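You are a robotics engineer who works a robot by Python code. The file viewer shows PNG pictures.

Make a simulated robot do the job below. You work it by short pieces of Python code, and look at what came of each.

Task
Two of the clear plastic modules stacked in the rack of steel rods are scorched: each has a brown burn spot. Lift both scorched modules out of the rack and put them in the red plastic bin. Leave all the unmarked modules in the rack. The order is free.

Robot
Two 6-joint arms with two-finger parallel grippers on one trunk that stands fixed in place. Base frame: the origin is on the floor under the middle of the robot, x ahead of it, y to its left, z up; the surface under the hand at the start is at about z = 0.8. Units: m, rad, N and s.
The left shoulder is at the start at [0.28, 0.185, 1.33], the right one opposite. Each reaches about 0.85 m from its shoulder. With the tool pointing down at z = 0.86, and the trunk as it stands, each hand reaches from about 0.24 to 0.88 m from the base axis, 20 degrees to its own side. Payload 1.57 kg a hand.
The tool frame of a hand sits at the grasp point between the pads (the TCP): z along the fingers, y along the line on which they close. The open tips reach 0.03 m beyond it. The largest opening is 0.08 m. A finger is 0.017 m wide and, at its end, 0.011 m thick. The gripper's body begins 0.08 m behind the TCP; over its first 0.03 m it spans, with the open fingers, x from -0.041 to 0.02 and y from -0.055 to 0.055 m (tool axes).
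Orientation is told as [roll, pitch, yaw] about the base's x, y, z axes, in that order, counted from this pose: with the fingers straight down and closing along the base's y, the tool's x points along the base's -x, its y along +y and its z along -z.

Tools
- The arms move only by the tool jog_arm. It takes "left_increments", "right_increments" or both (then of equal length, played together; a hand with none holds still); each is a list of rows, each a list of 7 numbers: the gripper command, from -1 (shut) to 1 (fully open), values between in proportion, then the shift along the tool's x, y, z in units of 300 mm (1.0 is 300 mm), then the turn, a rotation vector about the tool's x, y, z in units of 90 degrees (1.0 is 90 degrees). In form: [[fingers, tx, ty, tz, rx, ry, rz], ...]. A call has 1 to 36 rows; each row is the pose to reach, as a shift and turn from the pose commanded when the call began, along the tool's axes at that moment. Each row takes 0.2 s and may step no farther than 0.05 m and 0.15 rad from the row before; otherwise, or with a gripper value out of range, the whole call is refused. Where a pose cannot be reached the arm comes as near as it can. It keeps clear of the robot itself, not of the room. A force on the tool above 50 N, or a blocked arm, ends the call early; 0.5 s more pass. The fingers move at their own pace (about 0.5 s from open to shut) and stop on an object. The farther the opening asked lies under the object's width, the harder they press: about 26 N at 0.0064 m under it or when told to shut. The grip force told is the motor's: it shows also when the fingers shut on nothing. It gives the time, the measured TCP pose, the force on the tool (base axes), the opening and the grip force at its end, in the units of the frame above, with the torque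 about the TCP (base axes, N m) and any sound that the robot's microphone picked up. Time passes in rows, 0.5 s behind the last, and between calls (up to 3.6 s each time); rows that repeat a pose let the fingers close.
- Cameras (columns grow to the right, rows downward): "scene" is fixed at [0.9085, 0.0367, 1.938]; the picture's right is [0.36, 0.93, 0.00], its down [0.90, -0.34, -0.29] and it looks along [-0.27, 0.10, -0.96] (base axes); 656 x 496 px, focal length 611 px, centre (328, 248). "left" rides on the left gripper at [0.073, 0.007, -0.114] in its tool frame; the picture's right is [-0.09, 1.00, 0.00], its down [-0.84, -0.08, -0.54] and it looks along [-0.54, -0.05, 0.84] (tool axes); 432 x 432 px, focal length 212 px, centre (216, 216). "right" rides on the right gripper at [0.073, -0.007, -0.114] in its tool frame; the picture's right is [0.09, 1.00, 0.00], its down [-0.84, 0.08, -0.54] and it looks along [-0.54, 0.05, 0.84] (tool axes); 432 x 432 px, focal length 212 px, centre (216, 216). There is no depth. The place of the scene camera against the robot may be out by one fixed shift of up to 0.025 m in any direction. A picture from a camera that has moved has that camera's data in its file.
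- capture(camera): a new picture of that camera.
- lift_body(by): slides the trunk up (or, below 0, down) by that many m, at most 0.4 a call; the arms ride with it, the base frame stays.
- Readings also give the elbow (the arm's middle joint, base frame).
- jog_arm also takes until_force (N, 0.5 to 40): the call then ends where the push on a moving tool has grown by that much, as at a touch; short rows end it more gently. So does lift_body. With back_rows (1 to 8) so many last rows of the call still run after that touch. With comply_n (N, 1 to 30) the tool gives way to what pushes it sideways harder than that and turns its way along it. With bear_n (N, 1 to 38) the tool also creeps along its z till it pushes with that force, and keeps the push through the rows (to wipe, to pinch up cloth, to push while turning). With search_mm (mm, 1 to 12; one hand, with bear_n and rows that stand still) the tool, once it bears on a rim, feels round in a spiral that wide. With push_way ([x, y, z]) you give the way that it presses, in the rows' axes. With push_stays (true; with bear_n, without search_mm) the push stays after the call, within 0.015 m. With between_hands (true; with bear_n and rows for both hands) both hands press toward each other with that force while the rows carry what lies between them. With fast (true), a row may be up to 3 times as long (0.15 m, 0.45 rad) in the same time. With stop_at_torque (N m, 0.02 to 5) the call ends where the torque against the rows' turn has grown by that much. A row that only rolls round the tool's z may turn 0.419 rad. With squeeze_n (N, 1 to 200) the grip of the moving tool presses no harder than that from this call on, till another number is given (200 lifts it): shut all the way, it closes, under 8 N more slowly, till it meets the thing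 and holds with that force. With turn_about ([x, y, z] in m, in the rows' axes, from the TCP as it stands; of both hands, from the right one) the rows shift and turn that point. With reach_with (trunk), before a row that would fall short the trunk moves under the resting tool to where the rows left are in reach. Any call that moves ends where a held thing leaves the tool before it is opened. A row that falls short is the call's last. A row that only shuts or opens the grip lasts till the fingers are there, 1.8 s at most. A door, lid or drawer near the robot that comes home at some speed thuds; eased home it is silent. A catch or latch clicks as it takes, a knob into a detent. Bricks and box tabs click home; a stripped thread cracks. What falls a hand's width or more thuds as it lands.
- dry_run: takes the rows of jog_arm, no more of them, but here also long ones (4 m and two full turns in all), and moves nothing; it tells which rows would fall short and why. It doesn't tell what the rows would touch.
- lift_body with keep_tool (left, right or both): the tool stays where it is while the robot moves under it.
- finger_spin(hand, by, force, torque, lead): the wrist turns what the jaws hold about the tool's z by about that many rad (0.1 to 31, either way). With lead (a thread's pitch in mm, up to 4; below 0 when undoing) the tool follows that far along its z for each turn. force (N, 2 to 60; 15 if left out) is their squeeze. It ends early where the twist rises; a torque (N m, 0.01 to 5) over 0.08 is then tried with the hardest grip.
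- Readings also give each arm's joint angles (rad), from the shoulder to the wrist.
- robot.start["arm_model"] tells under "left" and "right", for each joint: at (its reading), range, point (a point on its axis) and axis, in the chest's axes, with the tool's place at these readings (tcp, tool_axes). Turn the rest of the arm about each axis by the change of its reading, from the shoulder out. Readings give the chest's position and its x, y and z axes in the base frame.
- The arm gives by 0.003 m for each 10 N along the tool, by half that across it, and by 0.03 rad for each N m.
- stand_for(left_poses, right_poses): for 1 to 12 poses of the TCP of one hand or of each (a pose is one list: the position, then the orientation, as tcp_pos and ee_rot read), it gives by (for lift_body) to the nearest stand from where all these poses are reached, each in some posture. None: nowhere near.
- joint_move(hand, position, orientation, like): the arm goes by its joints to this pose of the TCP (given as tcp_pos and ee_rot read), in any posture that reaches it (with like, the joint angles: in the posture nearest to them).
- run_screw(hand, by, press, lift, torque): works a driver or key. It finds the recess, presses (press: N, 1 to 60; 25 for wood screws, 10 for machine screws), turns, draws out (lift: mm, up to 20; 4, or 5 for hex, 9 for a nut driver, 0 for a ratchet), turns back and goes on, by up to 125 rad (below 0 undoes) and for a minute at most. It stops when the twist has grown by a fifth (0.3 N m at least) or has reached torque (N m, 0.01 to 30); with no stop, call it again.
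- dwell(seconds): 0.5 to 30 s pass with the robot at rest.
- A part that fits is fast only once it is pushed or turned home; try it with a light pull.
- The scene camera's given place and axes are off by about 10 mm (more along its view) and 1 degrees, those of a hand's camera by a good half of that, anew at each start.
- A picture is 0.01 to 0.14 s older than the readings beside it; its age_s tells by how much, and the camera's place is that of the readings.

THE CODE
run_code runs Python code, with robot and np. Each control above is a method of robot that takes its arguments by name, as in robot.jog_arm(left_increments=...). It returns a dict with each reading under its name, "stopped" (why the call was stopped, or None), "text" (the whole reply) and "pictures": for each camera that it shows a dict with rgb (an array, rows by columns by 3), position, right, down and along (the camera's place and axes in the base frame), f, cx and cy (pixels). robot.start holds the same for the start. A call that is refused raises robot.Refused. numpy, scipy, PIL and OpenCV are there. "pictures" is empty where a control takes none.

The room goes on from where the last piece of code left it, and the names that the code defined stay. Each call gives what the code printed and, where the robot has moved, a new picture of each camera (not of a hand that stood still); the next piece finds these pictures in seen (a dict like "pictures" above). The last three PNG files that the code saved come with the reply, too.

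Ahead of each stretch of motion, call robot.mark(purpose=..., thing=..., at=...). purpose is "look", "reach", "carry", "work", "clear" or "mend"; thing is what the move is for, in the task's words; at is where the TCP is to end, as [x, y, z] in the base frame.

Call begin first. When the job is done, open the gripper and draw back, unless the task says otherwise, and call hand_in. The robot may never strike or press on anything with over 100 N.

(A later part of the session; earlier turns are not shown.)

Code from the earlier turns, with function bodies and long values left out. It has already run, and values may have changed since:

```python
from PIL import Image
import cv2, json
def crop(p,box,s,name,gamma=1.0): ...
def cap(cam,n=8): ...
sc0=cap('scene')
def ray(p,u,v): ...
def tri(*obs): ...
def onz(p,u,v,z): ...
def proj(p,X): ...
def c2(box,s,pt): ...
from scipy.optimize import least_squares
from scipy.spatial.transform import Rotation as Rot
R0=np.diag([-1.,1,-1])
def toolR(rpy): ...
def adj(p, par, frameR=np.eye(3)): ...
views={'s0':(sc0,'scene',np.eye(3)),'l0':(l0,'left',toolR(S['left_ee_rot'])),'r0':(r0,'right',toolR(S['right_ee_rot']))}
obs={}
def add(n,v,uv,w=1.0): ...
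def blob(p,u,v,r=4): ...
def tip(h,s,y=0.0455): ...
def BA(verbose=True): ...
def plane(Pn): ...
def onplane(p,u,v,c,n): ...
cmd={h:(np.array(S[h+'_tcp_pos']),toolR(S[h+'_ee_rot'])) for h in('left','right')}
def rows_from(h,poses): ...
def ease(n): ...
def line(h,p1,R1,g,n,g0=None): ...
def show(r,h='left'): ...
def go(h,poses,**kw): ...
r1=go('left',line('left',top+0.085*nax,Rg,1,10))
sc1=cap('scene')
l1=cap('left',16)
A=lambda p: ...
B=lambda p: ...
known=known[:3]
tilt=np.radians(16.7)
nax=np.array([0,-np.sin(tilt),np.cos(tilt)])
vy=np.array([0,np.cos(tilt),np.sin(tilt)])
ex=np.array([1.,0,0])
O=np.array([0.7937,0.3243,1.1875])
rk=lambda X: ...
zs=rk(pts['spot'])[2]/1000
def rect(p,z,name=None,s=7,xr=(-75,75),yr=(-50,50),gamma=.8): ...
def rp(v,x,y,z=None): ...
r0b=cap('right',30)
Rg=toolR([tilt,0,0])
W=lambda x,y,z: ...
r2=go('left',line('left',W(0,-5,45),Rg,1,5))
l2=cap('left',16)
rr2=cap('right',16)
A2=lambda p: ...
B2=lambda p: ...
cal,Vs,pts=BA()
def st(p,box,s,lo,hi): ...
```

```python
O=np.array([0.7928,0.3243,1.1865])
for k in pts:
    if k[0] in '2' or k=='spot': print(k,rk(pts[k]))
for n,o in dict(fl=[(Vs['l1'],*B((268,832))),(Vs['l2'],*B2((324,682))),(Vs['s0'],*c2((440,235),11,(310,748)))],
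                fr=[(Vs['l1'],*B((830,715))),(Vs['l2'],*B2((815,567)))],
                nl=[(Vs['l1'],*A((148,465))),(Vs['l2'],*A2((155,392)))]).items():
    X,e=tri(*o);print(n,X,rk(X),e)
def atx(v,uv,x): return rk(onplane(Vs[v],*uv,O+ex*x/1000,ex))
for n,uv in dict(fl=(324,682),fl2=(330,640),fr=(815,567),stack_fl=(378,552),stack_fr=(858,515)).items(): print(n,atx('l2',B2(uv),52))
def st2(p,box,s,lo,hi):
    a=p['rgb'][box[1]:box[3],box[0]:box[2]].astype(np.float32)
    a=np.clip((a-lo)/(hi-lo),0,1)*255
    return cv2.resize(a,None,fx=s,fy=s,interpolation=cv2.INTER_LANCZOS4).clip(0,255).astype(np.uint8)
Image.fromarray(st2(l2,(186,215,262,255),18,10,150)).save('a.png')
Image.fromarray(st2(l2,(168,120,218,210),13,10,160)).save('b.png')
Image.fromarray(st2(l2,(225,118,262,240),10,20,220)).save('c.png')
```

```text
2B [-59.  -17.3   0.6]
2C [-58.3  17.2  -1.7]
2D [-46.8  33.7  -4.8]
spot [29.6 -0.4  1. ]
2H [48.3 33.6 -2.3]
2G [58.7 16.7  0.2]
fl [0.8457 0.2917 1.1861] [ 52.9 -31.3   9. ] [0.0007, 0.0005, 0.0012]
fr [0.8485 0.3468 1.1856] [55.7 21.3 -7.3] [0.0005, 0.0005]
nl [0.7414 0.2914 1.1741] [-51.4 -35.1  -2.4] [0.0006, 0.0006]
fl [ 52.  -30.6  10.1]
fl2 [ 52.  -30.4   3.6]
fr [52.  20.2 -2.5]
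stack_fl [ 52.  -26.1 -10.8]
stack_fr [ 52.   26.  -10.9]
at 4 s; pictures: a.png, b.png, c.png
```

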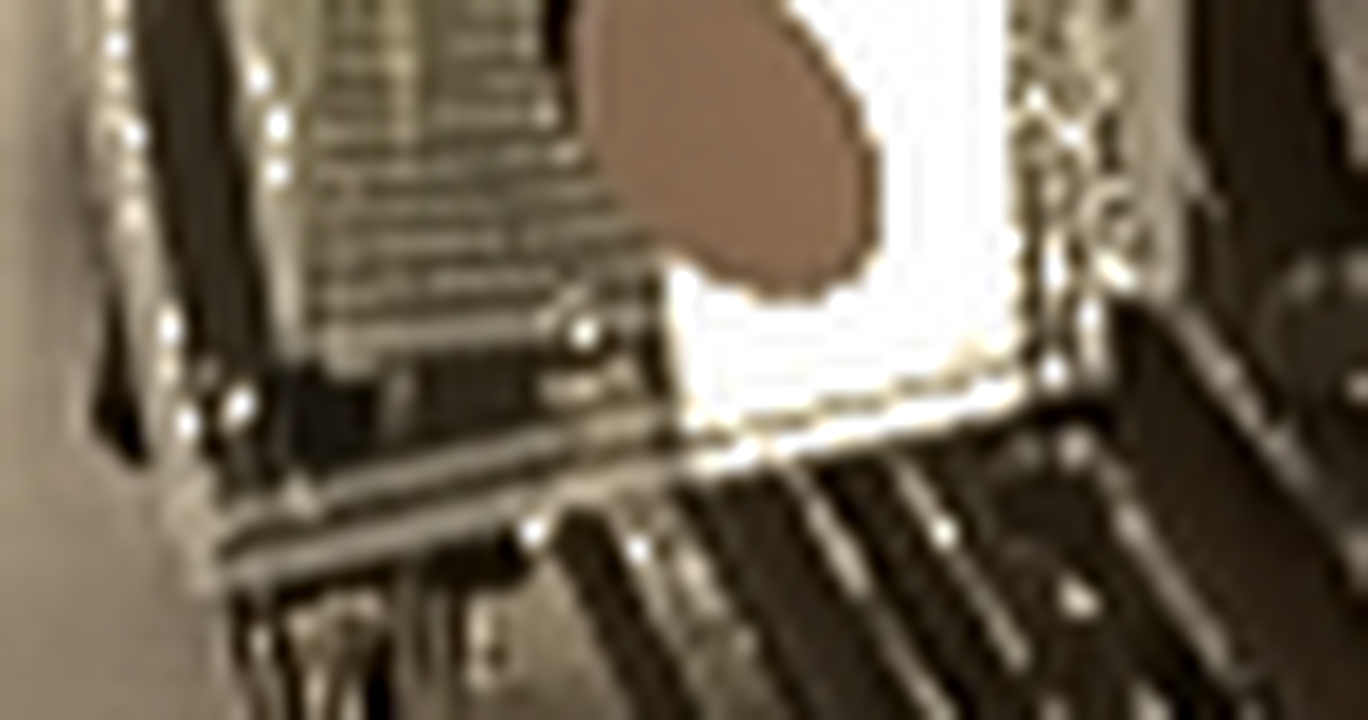

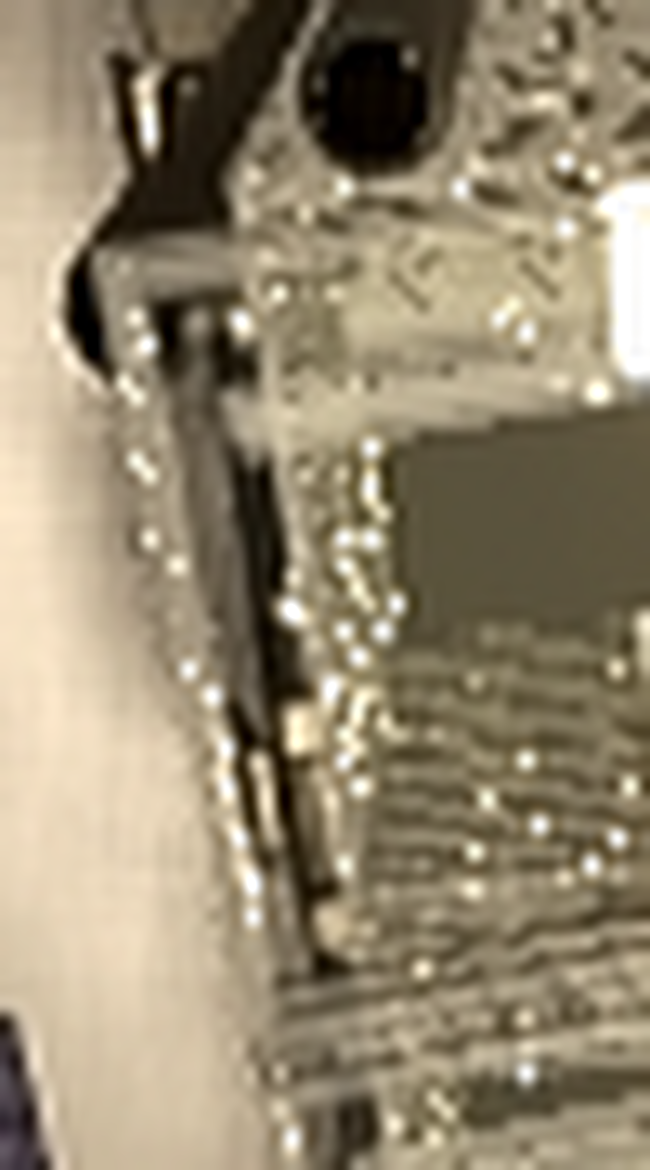

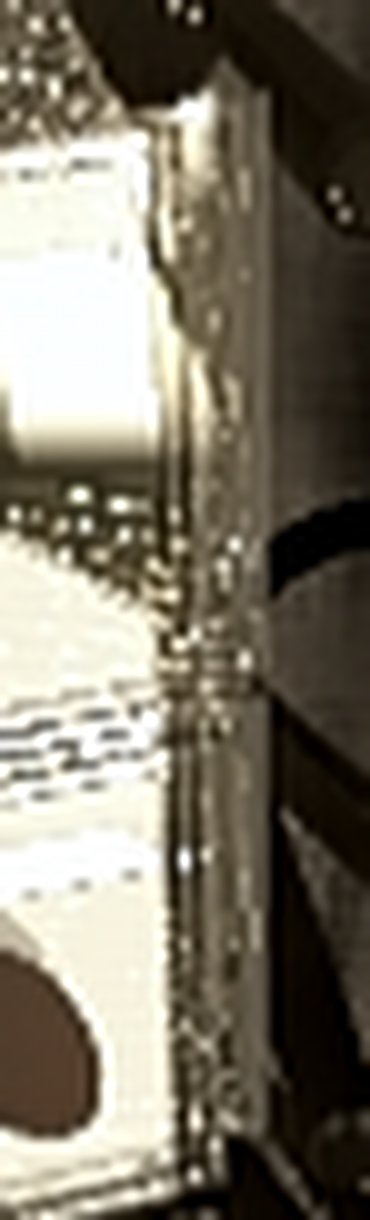

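```python
views['r2']=(rr2,'right',toolR(r2['right_ee_rot'])); views['r1']=(r0b,'right',toolR(r1['right_ee_rot']))
for v,r,uv in(('r2',r2,(265,615)),('r1',r1,(465,890))):
    X=np.array(r['left_tcp_pos'])+toolR(r['left_ee_rot'])@np.array([0,-0.043,0.03])
    print(v,(proj(adj(views[v][0],cal[2],views[v][2]),X)-np.array([382,225]))*18,uv)
def BA2(sf=0.02,sk=0.02,extra=[],verbose=True):
    names=list(obs);X0=[pts[n] if n in pts else tri(*[(views[v][0],*uv) for v,uv,w in obs[n]])[0] for n in names]
    cams=['scene','left','right'];vn=list(views);nv=len(vn)
    def V(x):
        out={}
        for j,(v,(p,c,Fr)) in enumerate(views.items()):
            i=cams.index(c);par=x[8*i:8*i+6]+(x[24+6*j:30+6*j] if c!='scene' else 0)
            q=adj(p,par,Fr);q['f']=p['f']*(1+x[8*i+6]);q['k']=x[8*i+7];out[v]=q
        return out
    def pj(p,X):
        d=X-p['position'];z=d@p['along'];a=np.array([d@p['right'],d@p['down']])/z
        return np.array([p['cx'],p['cy']])+p['f']*a*(1+p['k']*(a@a))
    sig=np.array([.016]*3+[.012]*3+[sf,sk]+([.005]*3+[.007]*3+[sf,sk])*2+([.0003]*3+[.001]*3)*nv);n0=len(sig)
    def f(x):
        Vs=V(x);r=[x[:n0]/sig]
        for i,n in enumerate(names):
            for v,uv,w in obs[n]: r.append((pj(Vs[v],x[n0+3*i:n0+3+3*i])-uv)*w/0.4)
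        for v,X,uv,w in known+extra: r.append((pj(Vs[v],X)-uv)*w/0.5)
        return np.concatenate(r)
    s=least_squares(f,np.r_[np.zeros(n0),np.ravel(X0)],loss='soft_l1',x_scale=0.01)
    x=s.x;Vs=V(x);P={n:x[n0+3*i:n0+3+3*i] for i,n in enumerate(names)}
    print(x[:24].reshape(3,8).round(4),s.cost)
    for n in('2B','2C','2D','2G','2H','spot','h','h2'): print(n,P[n].round(4),rk(P[n]))
    print([(v,(pj(Vs[v],X)-uv).round(1).tolist()) for v,X,uv,w in known+extra])
    return x[:24].reshape(3,8),Vs,P
extra=[(v,np.array(r['left_tcp_pos'])+toolR(r['left_ee_rot'])@np.array([0,-0.043,0.03]),c2((382,225),18,uv),.4) for v,r,uv in(('r2',r2,(265,615)),('r1',r1,(465,890)))]
ca,Va,Pa=BA2(1e-4,1e-4,extra)
cb_,Vb,Pb=BA2(0.02,0.03,extra)
```

```text
r2 [289.82896732 617.05534088] (265, 615)
r1 [481.21184621 898.57883221] (465, 890)
[[-0.0022  0.0252  0.0001  0.0121 -0.0235 -0.0104  0.     -0.    ]
 [ 0.0134 -0.0008 -0.0112  0.0015  0.0057  0.0015 -0.      0.    ]
 [ 0.0106 -0.0039 -0.0079  0.0003 -0.0011 -0.0112 -0.     -0.    ]] 37.29561883878935
2B [0.7341 0.3076 1.1833] [-58.7 -16.9   1.8]
2C [0.7346 0.341  1.1907] [-58.2  17.2  -0.8]
2D [0.7462 0.3576 1.193 ] [-46.6  33.7  -3.3]
2G [0.8514 0.34   1.1916] [58.6 16.5  0.3]
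2H [0.841  0.357  1.1946] [48.2 33.6 -1.6]
spot [0.8222 0.3235 1.1882] [29.4 -0.2  1.8]
h [0.4594 0.0024 0.8036] [-333.4 -418.4 -274.2]
h2 [ 0.4582 -0.3923  0.8015] [-334.6 -797.  -162.8]
[('s0', [-0.5, -0.9]), ('s0', [0.7, -0.4]), ('s0', [-0.4, -0.6]), ('l1', [1.7, 2.2]), ('l1', [0.8, -1.0]), ('l1', [-4.0, 2.2]), ('l1', [-4.0, -2.0]), ('r2', [0.8, -0.2]), ('r1', [0.3, 0.2])]
[[ 0.0018  0.0242  0.003   0.0131 -0.019  -0.0108  0.0055 -0.0079]
 [ 0.013  -0.0006 -0.0115  0.001   0.0079  0.0035 -0.0036  0.0032]
 [ 0.0073 -0.0013  0.0004  0.0019 -0.0024 -0.0068 -0.0196 -0.0032]] 34.50559311020553
2B [0.7338 0.3078 1.1839] [-59.  -16.6   2.3]
2C [0.7344 0.3412 1.1912] [-58.4  17.5  -0.3]
2D [0.746  0.3577 1.1937] [-46.8  34.1  -2.7]
2G [0.8513 0.3401 1.1919] [58.5 16.7  0.6]
2H [0.8409 0.3571 1.195 ] [48.1 33.8 -1.3]
spot [0.8221 0.3236 1.1885] [29.3 -0.1  2.1]
h [0.4577 0.0035 0.8051] [-335.1 -416.9 -273.1]
h2 [ 0.454  -0.3935  0.7975] [-338.8 -799.3 -166.3]
[('s0', [0.1, -0.8]), ('s0', [0.5, -0.3]), ('s0', [-0.8, -0.5]), ('l1', [1.7, 2.1]), ('l1', [0.8, -1.1]), ('l1', [-4.4, 2.0]), ('l1', [-4.4, -2.2]), ('r2', [0.7, -0.2]), ('r1', [0.4, 0.3])]
at 4 s; pictures: none, as the robot has not moved
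```

```python
known=known[:3]
Rl=toolR(r1['left_ee_rot']);pl=np.array(r1['left_tcp_pos'])
for X,uv in [((0.0078,-0.0422,0.03),(233,110)),((-0.0078,-0.0422,0.03),(257,208)),((0.0078,0.0422,0.03),(848,62)),((-0.0078,0.0422,0.03),(845,170))]:
    known.append(('l1',pl+Rl@np.array(X),c2((130,180),6,uv),.6))
ca,Va,Pa=BA2(1e-4,1e-4,extra)
Vs=Va;pts=Pa
for n,uv in dict(fl=(324,682),fl2=(330,640),fr=(815,567),stack_fl=(378,552),stack_fr=(858,515)).items(): print(n,atx('l2',B2(uv),52))
print('nl',rk(onplane(Vs['l2'],*A2((155,392)),W(0,0,5),nax)),'nr',rk(onplane(Vs['l2'],*A2((803,315)),W(0,0,-2),nax)),'snr',rk(onplane(Vs['l2'],*A2((918,272)),W(0,0,-11),nax)))
roll=np.radians(11);Rg=toolR([roll,0,0])
gy=np.array([0,np.cos(roll),np.sin(roll)]);gz=np.array([0,-np.sin(roll),np.cos(roll)])
G=lambda x,y,ztip:O+(ex*x+gy*y+gz*(ztip+30))/1000
gk=lambda X:(np.array([ex,gy,gz])@(np.array(X)-O)*1000).round(1)
print(gk(r2['left_tcp_pos']))
```

```text
[[-0.0014  0.0264 -0.0008  0.0098 -0.0215 -0.0103  0.     -0.    ]
 [ 0.0136 -0.0015 -0.0123  0.0031  0.0064  0.002  -0.      0.    ]
 [ 0.0107 -0.0041 -0.0091  0.0014 -0.0004 -0.0108 -0.     -0.    ]] 30.13094618662769
2B [0.7337 0.3063 1.1841] [-59.1 -17.9   2.9]
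2C [0.7343 0.3398 1.1913] [-58.5  16.2   0.2]
2D [0.7459 0.3563 1.1938] [-46.9  32.7  -2.2]
2G [0.8508 0.3387 1.1925] [58.  15.5  1.6]
2H [0.8405 0.3556 1.1955] [47.7 32.5 -0.4]
spot [0.8217 0.3222 1.1891] [28.9 -1.3  3.1]
h [0.4589 0.0011 0.8065] [-333.9 -418.8 -271.1]
h2 [ 0.4576 -0.3926  0.8051] [-335.2 -796.3 -159.3]
[('s0', [-0.3, -0.6]), ('s0', [1.0, -0.3]), ('s0', [-0.0, -0.6]), ('l1', [0.2, 0.7]), ('l1', [0.0, 0.0]), ('l1', [-0.3, 0.3]), ('l1', [-0.6, -1.2]), ('r2', [0.8, -0.3]), ('r1', [0.3, 0.0])]
fl [ 52.  -31.3  11.3]
fl2 [ 52.  -31.1   4.8]
fr [52.  19.5 -1.1]
stack_fl [ 52.  -26.8  -9.5]
stack_fr [52.  25.1 -9.5]
nl [-52.8 -34.8   5. ] nr [-52.3  15.5  -2. ] snr [-53.   25.8 -11. ]
[-1.2 -8.8 45.1]
at 4 s; pictures: none, as the robot has not moved
```

```python
robot.mark(purpose='reach',thing='both scorched modules',at=G(0,-7.5,-7).round(3).tolist())
r3=go('left',line('left',G(0.5,-7.5,5),Rg,0.53,5,g0=1.0))
l3=cap('left',16);rr3=cap('right',16)
print(gk(r3['left_tcp_pos']))
crop(l3,(156,120,286,270),8,'a.png',0.7)
crop(rr3,(382,225,432,290),18,'c.png',0.8)
```

```text
clock: 5.8
left_tcp_pos: [0.7911, 0.3108, 1.2196]
left_ee_rot: [0.189, 0.003, 0.002]
left_ft_force: [-0.8, 0.5, 0.7]
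left_moment: [-0.02, -0.01, -0.01]
left_width: 0.0615
left_finger_force: 0.0
left_joint angles: [0.161, 0.737, 0.0, 1.34, -0.218, 1.049, -0.052]
left_elbow: [0.5265, 0.2233, 1.5482]
right_tcp_pos: [0.5937, -0.1332, 1.3941]
right_ee_rot: [-0.001, 0.0, 0.001]
right_ft_force: [-0.4, -0.2, 0.2]
right_moment: [0.0, 0.02, 0.02]
right_width: 0.0797
right_finger_force: 0.0
right_joint angles: [-0.166, -0.023, 0.0, 1.854, 0.0, 1.311, 0.166]
right_elbow: [0.3066, -0.1822, 1.6601]
left joints allow a turn about the tool's z of: [2.967, -2.967]
trunk travel left (down, up): [-0.925, 0.065]
chest position: [0.2794, 0.0004, 1.3307]
chest axes: [[1.0, 0.0, -0.0001], [0.0, 1.0, 0.0], [0.0001, 0.0, 1.0]]
[-1.7 -6.9 35.1]
at 6 s; pictures: scene, left, a.png, c.png
```

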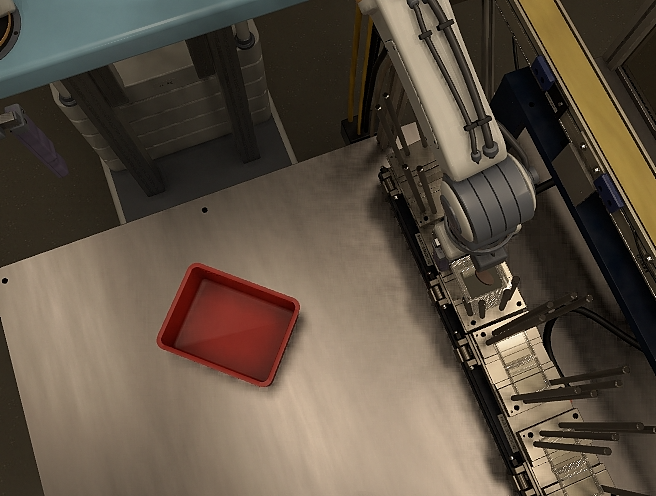

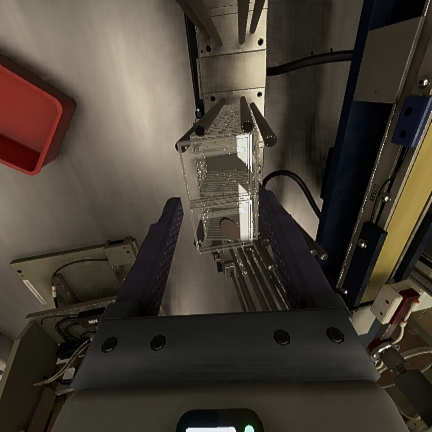

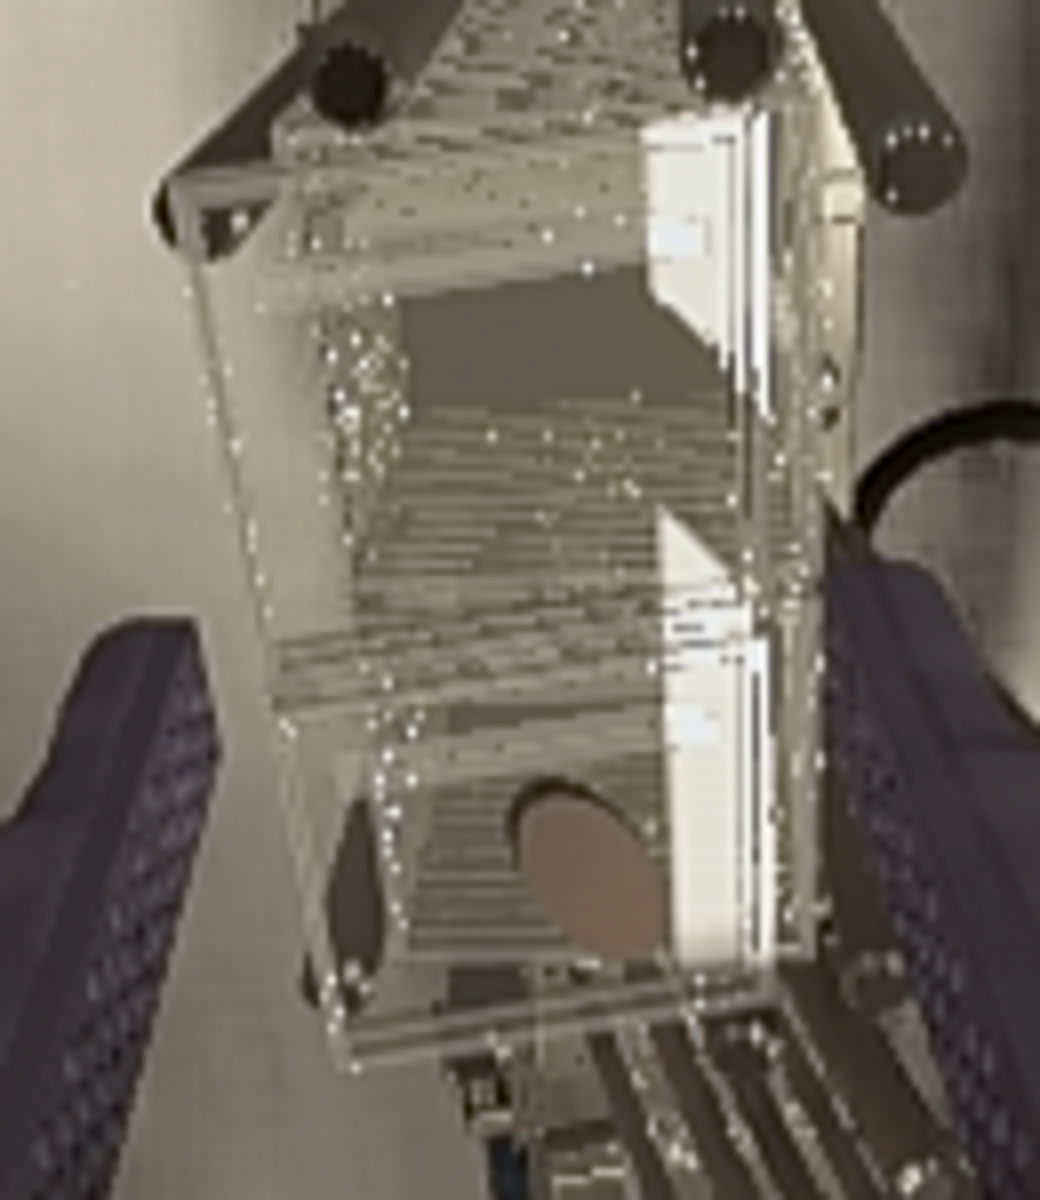

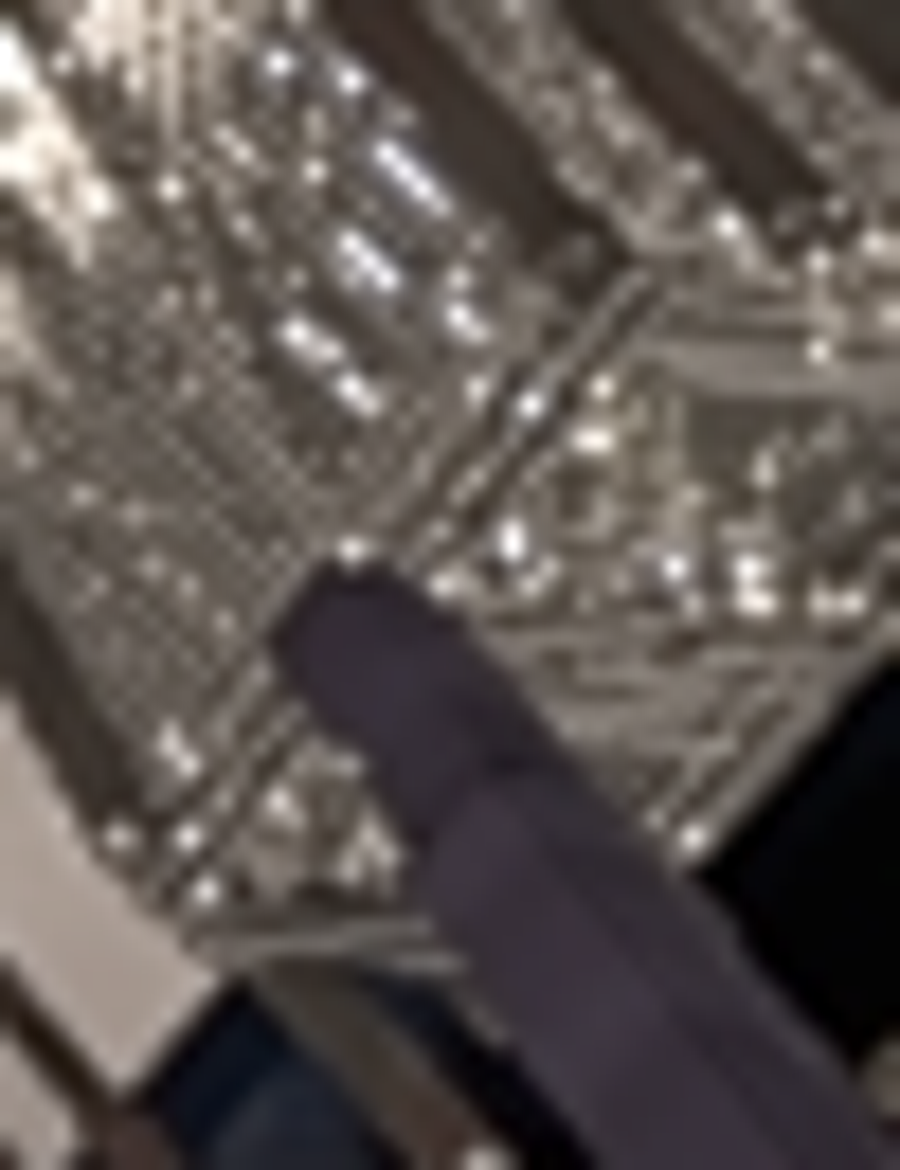

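```python
p0=cmd['left'][0].copy()
d=np.cumsum([1.6]*5+[0.8]*18)
r4=go('left',[(0.53,p0-gz*s/1000,Rg) for s in d],until_force=2.0)
print(gk(r4['left_tcp_pos']))
l4=cap('left',16);rr4=cap('right',16)
crop(l4,(156,125,286,275),8,'a.png',0.7)
crop(rr4,(382,225,432,290),18,'c.png',0.8)
```

```text
clock: 10.8
left_tcp_pos: [0.793, 0.3132, 1.1991]
left_ee_rot: [0.192, 0.003, 0.003]
left_ft_force: [0.1, -0.2, 1.3]
left_moment: [0.06, -0.04, 0.02]
left_width: 0.0615
left_finger_force: 0.4
left_joint angles: [0.166, 0.764, 0.0, 1.356, -0.227, 1.004, -0.044]
left_elbow: [0.5309, 0.2259, 1.5415]
right_tcp_pos: [0.5936, -0.1333, 1.3941]
right_ee_rot: [-0.001, 0.0, 0.001]
right_ft_force: [0.2, 0.3, -0.1]
right_moment: [-0.02, 0.01, -0.01]
right_width: 0.0797
right_finger_force: 0.0
right_joint angles: [-0.166, -0.023, 0.0, 1.854, 0.0, 1.311, 0.166]
right_elbow: [0.3066, -0.1822, 1.6601]
left joints allow a turn about the tool's z of: [2.967, -2.967]
trunk travel left (down, up): [-0.925, 0.065]
chest position: [0.2793, 0.0004, 1.3307]
chest axes: [[1.0, 0.0, 0.0], [0.0, 1.0, 0.0], [0.0, 0.0, 1.0]]
stopped in row 22 (left hand): the force on the tool changed by as much as was asked; the commanded pose now lies on the row's line, as far along as the tool got
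[ 0.2 -8.5 14.5]
at 11 s; pictures: scene, left, a.png, c.png
```

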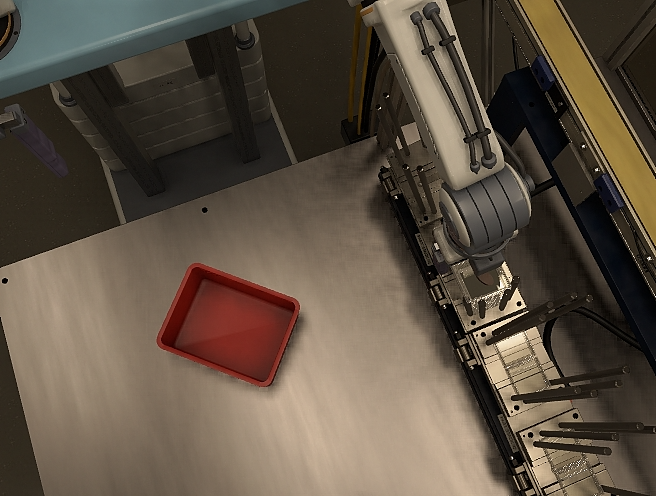

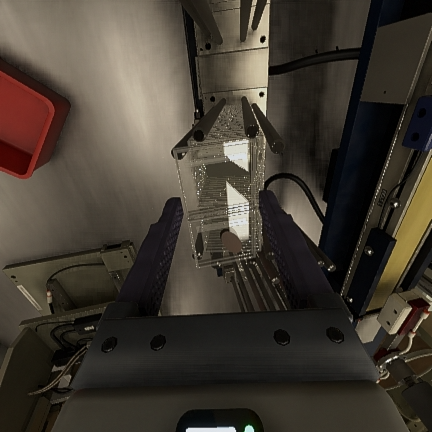

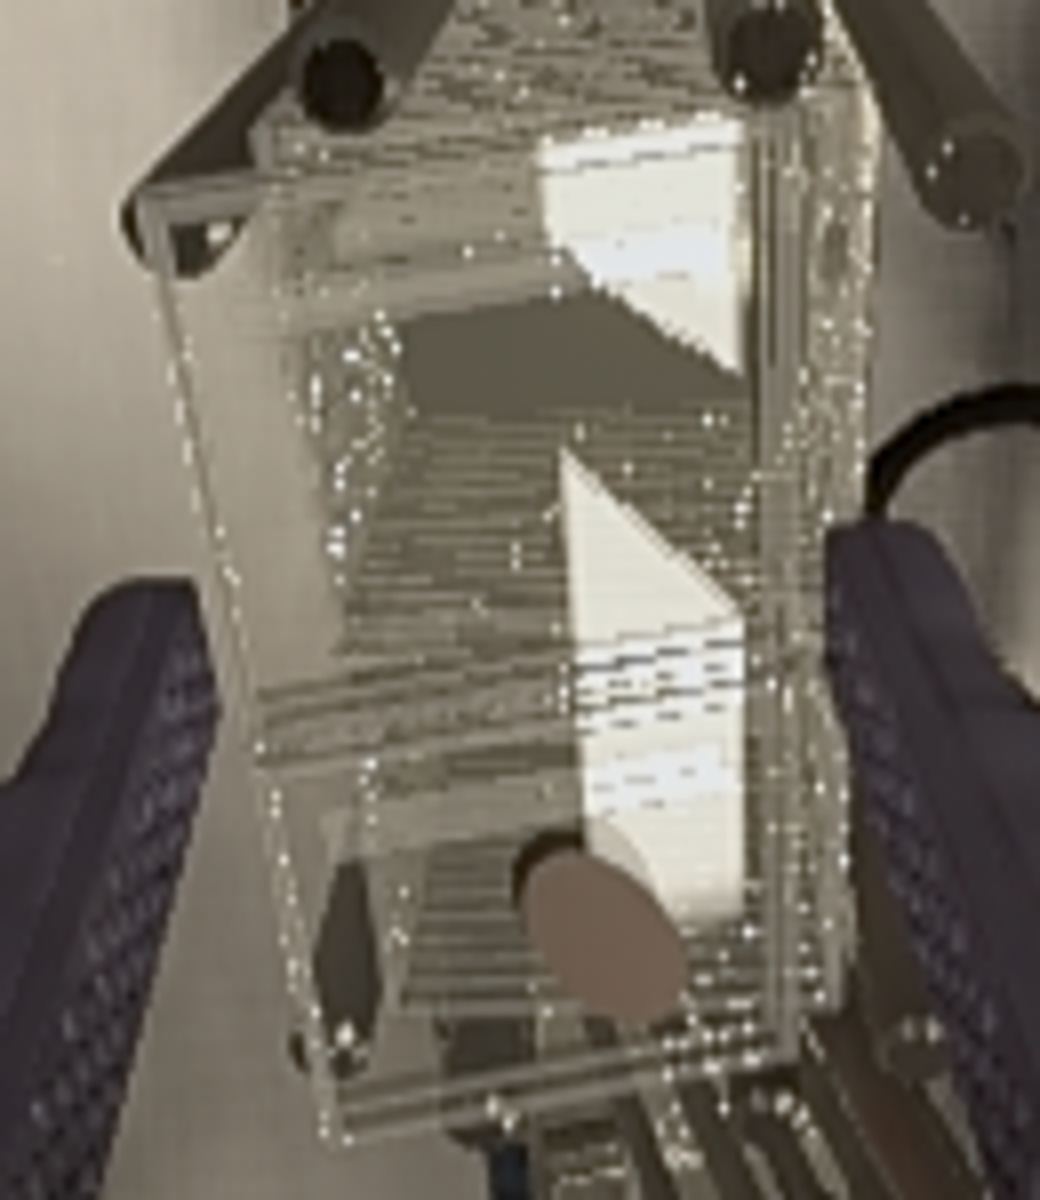

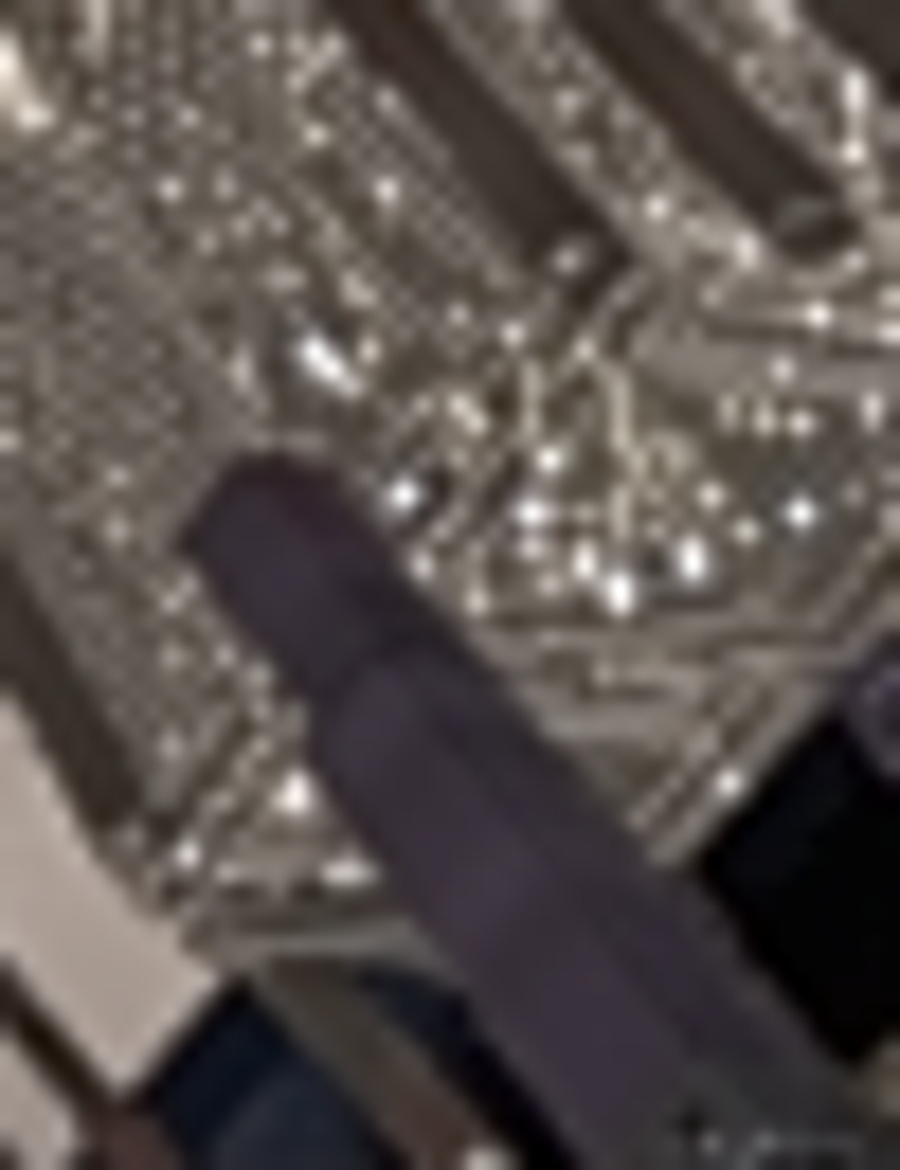

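```python
p,Rc=cmd['left']; cmd['left']=(p,Rg)
r5=go('left',[(-1,p,Rg)]*3,squeeze_n=10)
l5=cap('left',16);rr5=cap('right',16)
crop(l5,(156,125,286,275),8,'a.png',0.7)
crop(rr5,(382,225,432,290),18,'c.png',0.8)
```

```text
clock: 11.9
left_tcp_pos: [0.7926, 0.3137, 1.1994]
left_ee_rot: [0.194, 0.003, 0.003]
left_ft_force: [-1.2, 0.3, -0.1]
left_mean force: [-0.26, 0.35, 0.92]
left_moment: [0.06, -0.01, 0.03]
left_width: 0.0543
left_finger_force: 8.5
left_joint angles: [0.166, 0.763, 0.0, 1.36, -0.23, 1.004, -0.04]
left_elbow: [0.5309, 0.2259, 1.5415]
right_tcp_pos: [0.5937, -0.1332, 1.3941]
right_ee_rot: [-0.001, 0.0, 0.001]
right_ft_force: [0.2, -0.6, -0.6]
right_mean force: [0.14, -0.03, 0.06]
right_moment: [-0.02, 0.02, 0.02]
right_width: 0.0797
right_finger_force: 0.2
right_joint angles: [-0.166, -0.023, 0.0, 1.854, 0.0, 1.311, 0.166]
right_elbow: [0.3066, -0.1822, 1.6601]
left joints allow a turn about the tool's z of: [2.967, -2.967]
trunk travel left (down, up): [-0.925, 0.065]
chest position: [0.2794, 0.0004, 1.3307]
chest axes: [[1.0, 0.0, 0.0], [0.0, 1.0, 0.0], [0.0, 0.0, 1.0]]
at 12 s; pictures: scene, left, a.png, c.png
```

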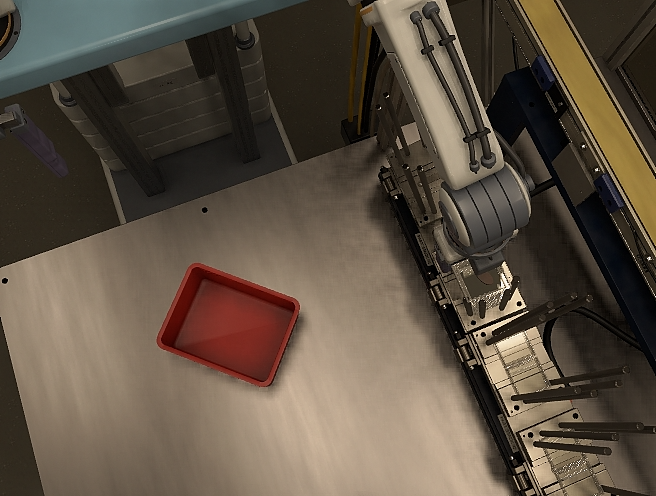

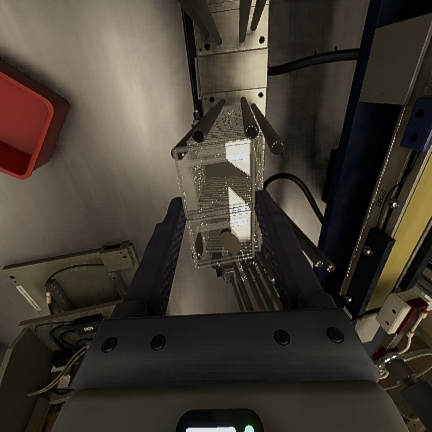

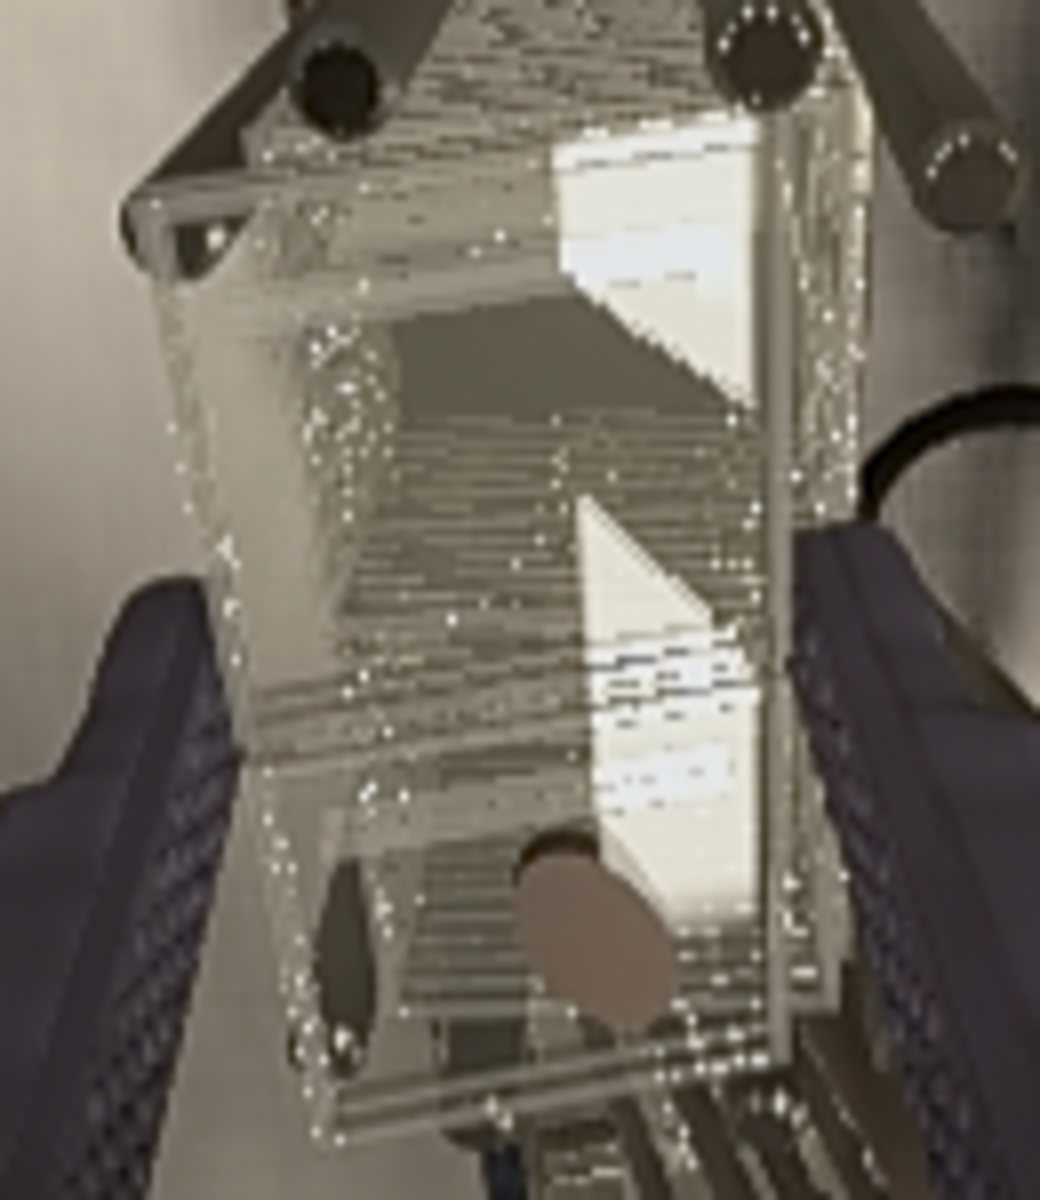

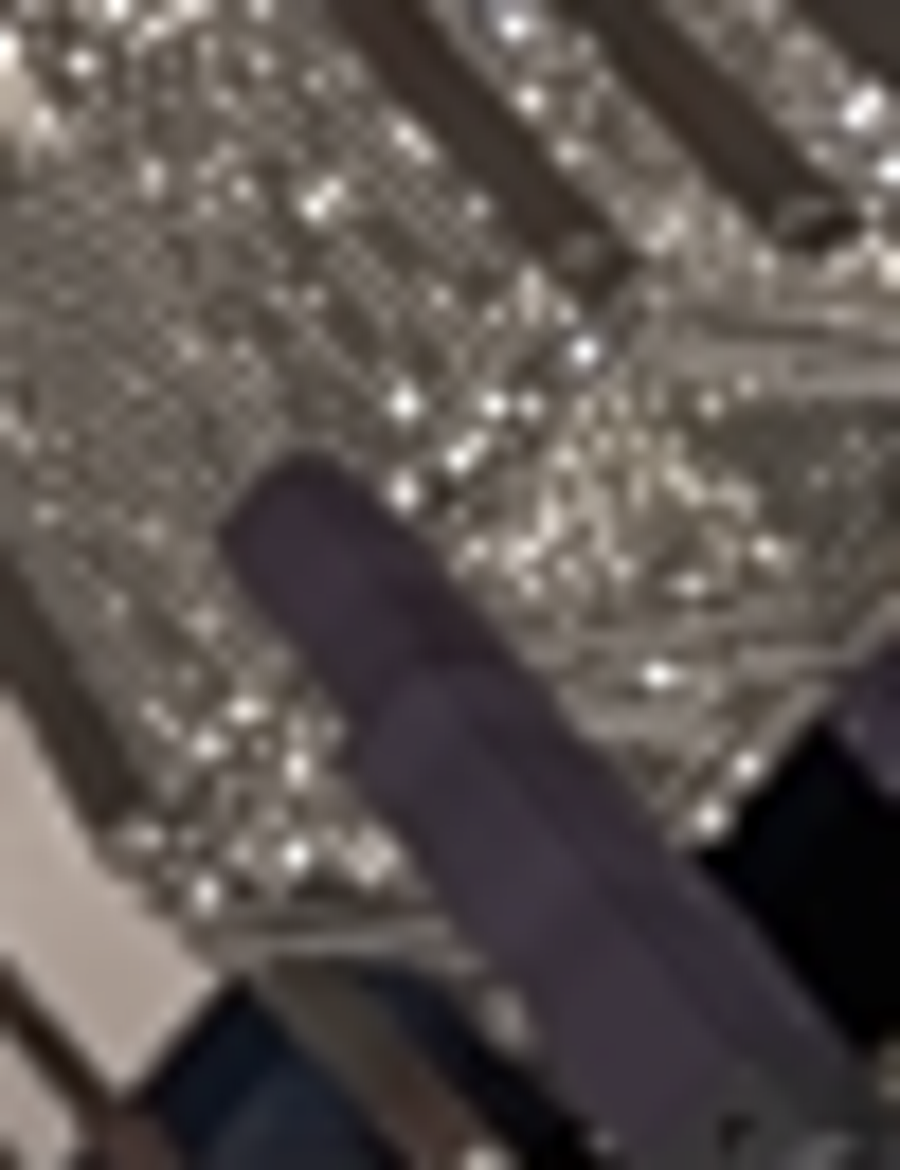

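```python
binc=np.mean([pts[k] for k in('P1','P2','P3','P4')],0);print(binc,[pts[k].round(3) for k in('P1','P2','P3','P4')])
robot.mark(purpose='carry',thing='both scorched modules',at=[round(binc[0],3),round(binc[1],3),0.835])
p,Rc=cmd['left']
r6=go('left',line('left',p+nax*0.045,Rg,-1,7))
l6=cap('left',16);rr6=cap('right',16);sc6=cap('scene')
crop(l6,(156,110,286,275),7,'a.png',0.7)
crop(rr6,(372,225,432,310),14,'c.png',0.8)
```

```text
[ 0.70295459 -0.01985691  0.89568311] [array([ 0.59 , -0.044,  0.898]), array([0.713, 0.096, 0.896]), array([0.816, 0.004, 0.892]), array([ 0.693, -0.135,  0.896])]
clock: 13.8
left_tcp_pos: [0.7921, 0.3001, 1.2437]
left_ee_rot: [0.192, 0.003, 0.003]
left_ft_force: [-0.5, -0.7, -0.7]
left_moment: [-0.03, -0.02, -0.01]
left_width: 0.0542
left_finger_force: 9.0
left_joint angles: [0.14, 0.703, 0.0, 1.312, -0.216, 1.11, -0.044]
left_elbow: [0.5164, 0.2174, 1.5572]
right_tcp_pos: [0.5937, -0.1332, 1.3941]
right_ee_rot: [-0.001, 0.0, 0.001]
right_ft_force: [0.4, 0.0, 0.4]
right_moment: [0.03, 0.0, 0.03]
right_width: 0.0797
right_finger_force: 0.1
right_joint angles: [-0.166, -0.023, 0.0, 1.854, 0.0, 1.311, 0.166]
right_elbow: [0.3066, -0.1822, 1.6601]
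left joints allow a turn about the tool's z of: [2.967, -2.967]
trunk travel left (down, up): [-0.925, 0.065]
chest position: [0.2794, 0.0004, 1.3307]
chest axes: [[1.0, 0.0, -0.0001], [0.0, 1.0, 0.0], [0.0001, 0.0, 1.0]]
at 14 s; pictures: scene, left, a.png, c.png
```

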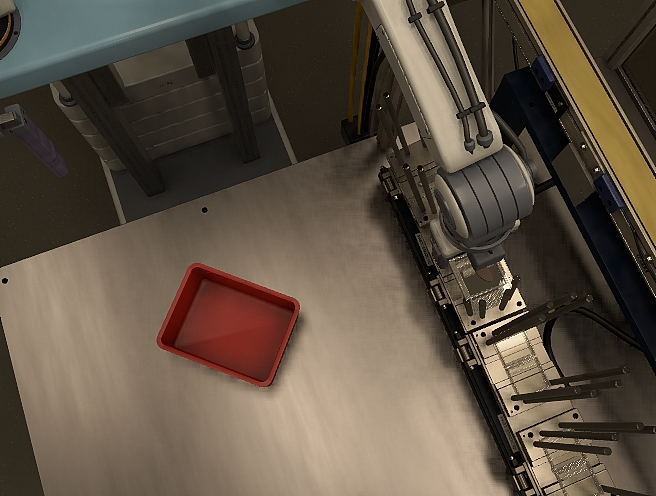

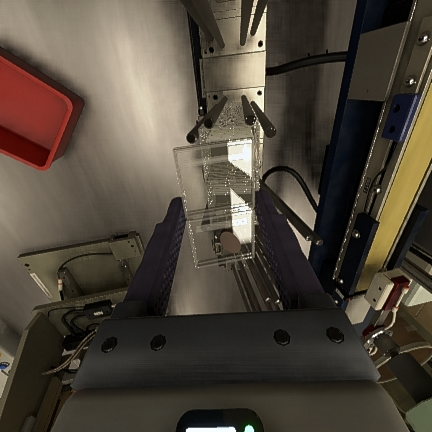

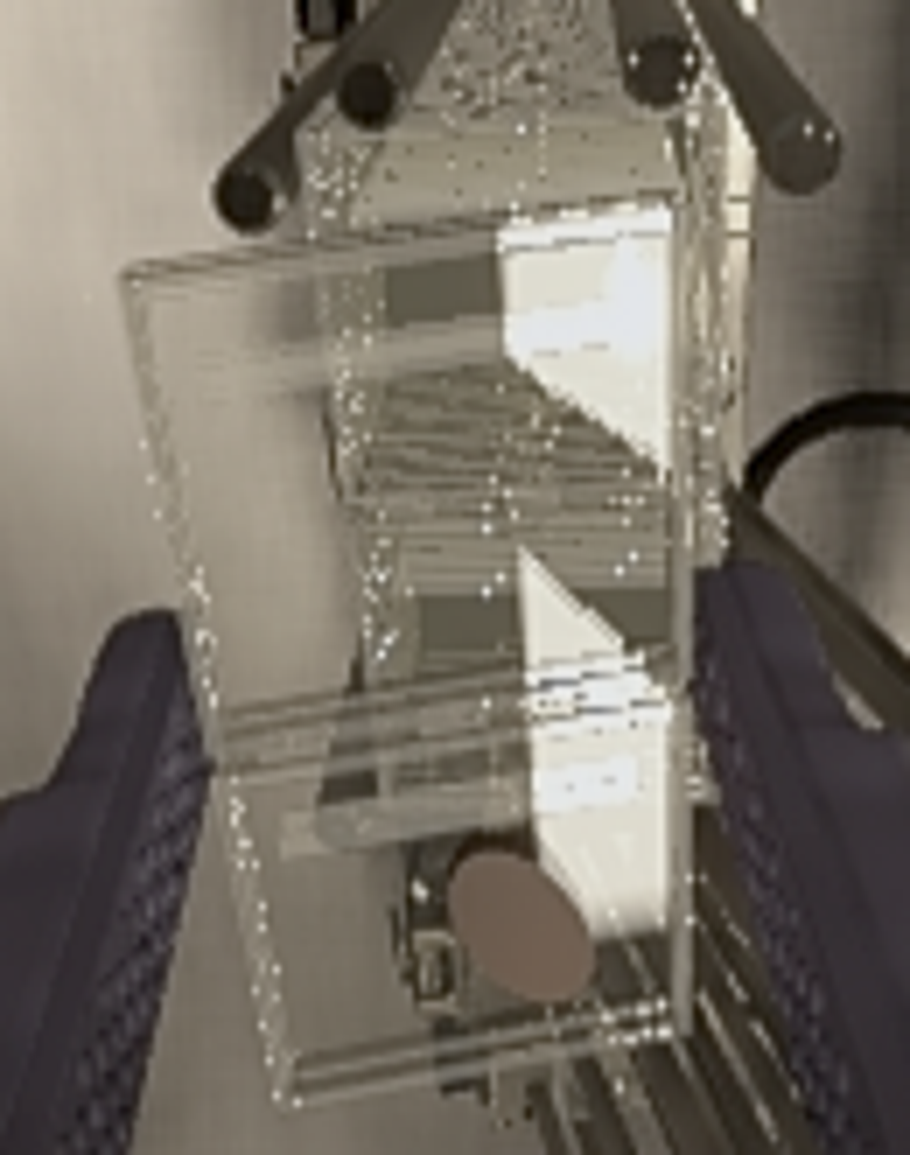

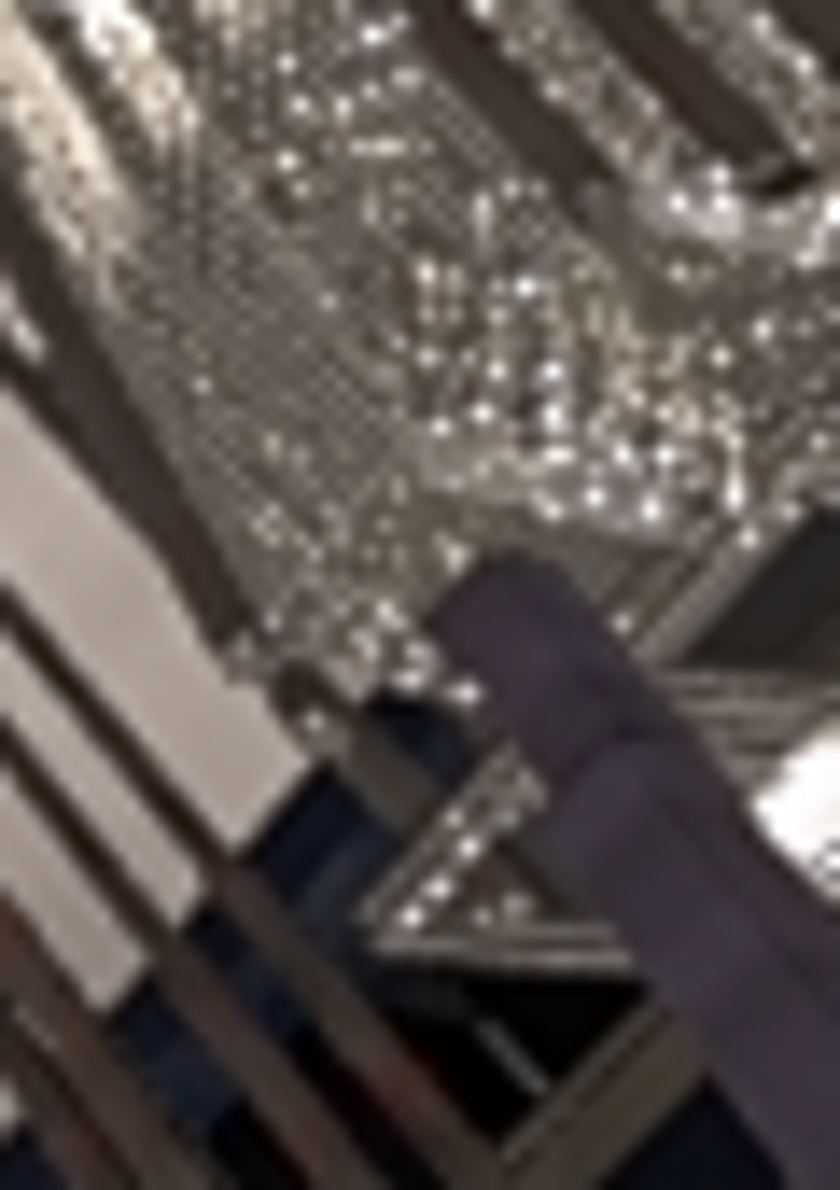

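```python
L6=adj(l6,ca[1,:6],toolR(r6['left_ee_rot']))
for k in('P2','P3'): print(k,proj(L6,pts[k]).round(1))
e=pts['P2']-pts['P1']+pts['P3']-pts['P4'];yaw=np.arctan2(e[1],e[0]);print(np.degrees(yaw))
Rb=toolR([0,0,yaw])
def bez(h,ctrl,R1,g,n,s0=0.08,s1=0.8):
    p0,Rc=cmd[h];C=[p0]+[np.array(c) for c in ctrl];t=np.linspace(0,1,400)[:,None]
    Pp=(1-t)**3*C[0]+3*t*(1-t)**2*C[1]+3*t*t*(1-t)*C[2]+t**3*C[3]
    L=np.r_[0,np.cumsum(np.linalg.norm(np.diff(Pp,axis=0),axis=1))];rv=Rot.from_matrix(Rc.T@R1).as_rotvec();out=[]
    for s in ease(n):
        q=np.array([np.interp(s*L[-1],L,Pp[:,i]) for i in range(3)]);u=np.clip((s-s0)/(s1-s0),0,1)
        out.append((g,q,Rc@Rot.from_rotvec(rv*(0.5*u+0.5*u*u*(3-2*u))).as_matrix()))
    return out
bx,by=binc[0]+0.003,binc[1]
p0=cmd['left'][0]
path=bez('left',[p0+np.array([-0.01,-0.19,0.02]),[bx,by,1.16],[bx,by,0.852]],Rb,-1,24)
for g,q,Rm in path: print(q.round(3),np.degrees(Rot.from_matrix(Rm@R0).as_euler('xyz')).round(1))
print(robot.dry_run(left_increments=rows_from('left',path+[(-1,np.array([bx,by,0.83]),Rb)]))['text'])
crop(l6,(0,40,110,185),7,'a.png',0.7)
```

```text
P2 [ 65.7 103.5]
P3 [ 42.3 166.2]
48.363026804546635
[0.793 0.298 1.242] [11.  0.  0.]
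[0.792 0.29  1.243] [11.  0.  0.]
[0.791 0.278 1.244] [11.  0.  0.]
[0.79  0.26  1.245] [11.  0.  0.]
[0.787 0.239 1.244] [10.8 -0.1  0.9]
[0.784 0.213 1.242] [10.4 -0.3  2.8]
[0.778 0.185 1.237] [ 9.8 -0.5  5.5]
[0.772 0.155 1.228] [ 9.  -0.7  9.1]
[0.763 0.124 1.214] [ 8.  -0.9 13.4]
[0.754 0.094 1.194] [ 6.9 -1.1 18.4]
[0.745 0.067 1.168] [ 5.6 -1.2 23.7]
[0.736 0.044 1.138] [ 4.3 -1.1 29.2]
[0.728 0.025 1.104] [ 3.1 -1.  34.5]
[0.722 0.011 1.069] [ 2.  -0.7 39.2]
[0.717 0.    1.034] [ 1.1 -0.4 43.2]
[ 0.713 -0.007  1.   ] [ 0.4 -0.2 46.4]
[ 0.71  -0.013  0.968] [ 0.   0.  48.4]
[ 0.708 -0.016  0.939] [ 0.   0.  48.4]
[ 0.707 -0.018  0.914] [ 0.   0.  48.4]
[ 0.706 -0.019  0.892] [ 0.   0.  48.4]
[ 0.706 -0.02   0.875] [ 0.   0.  48.4]
[ 0.706 -0.02   0.862] [ 0.   0.  48.4]
[ 0.706 -0.02   0.855] [ 0.   0.  48.4]
[ 0.706 -0.02   0.852] [ 0.   0.  48.4]
every row is in reach
at 14 s; pictures: scene, a.png
```

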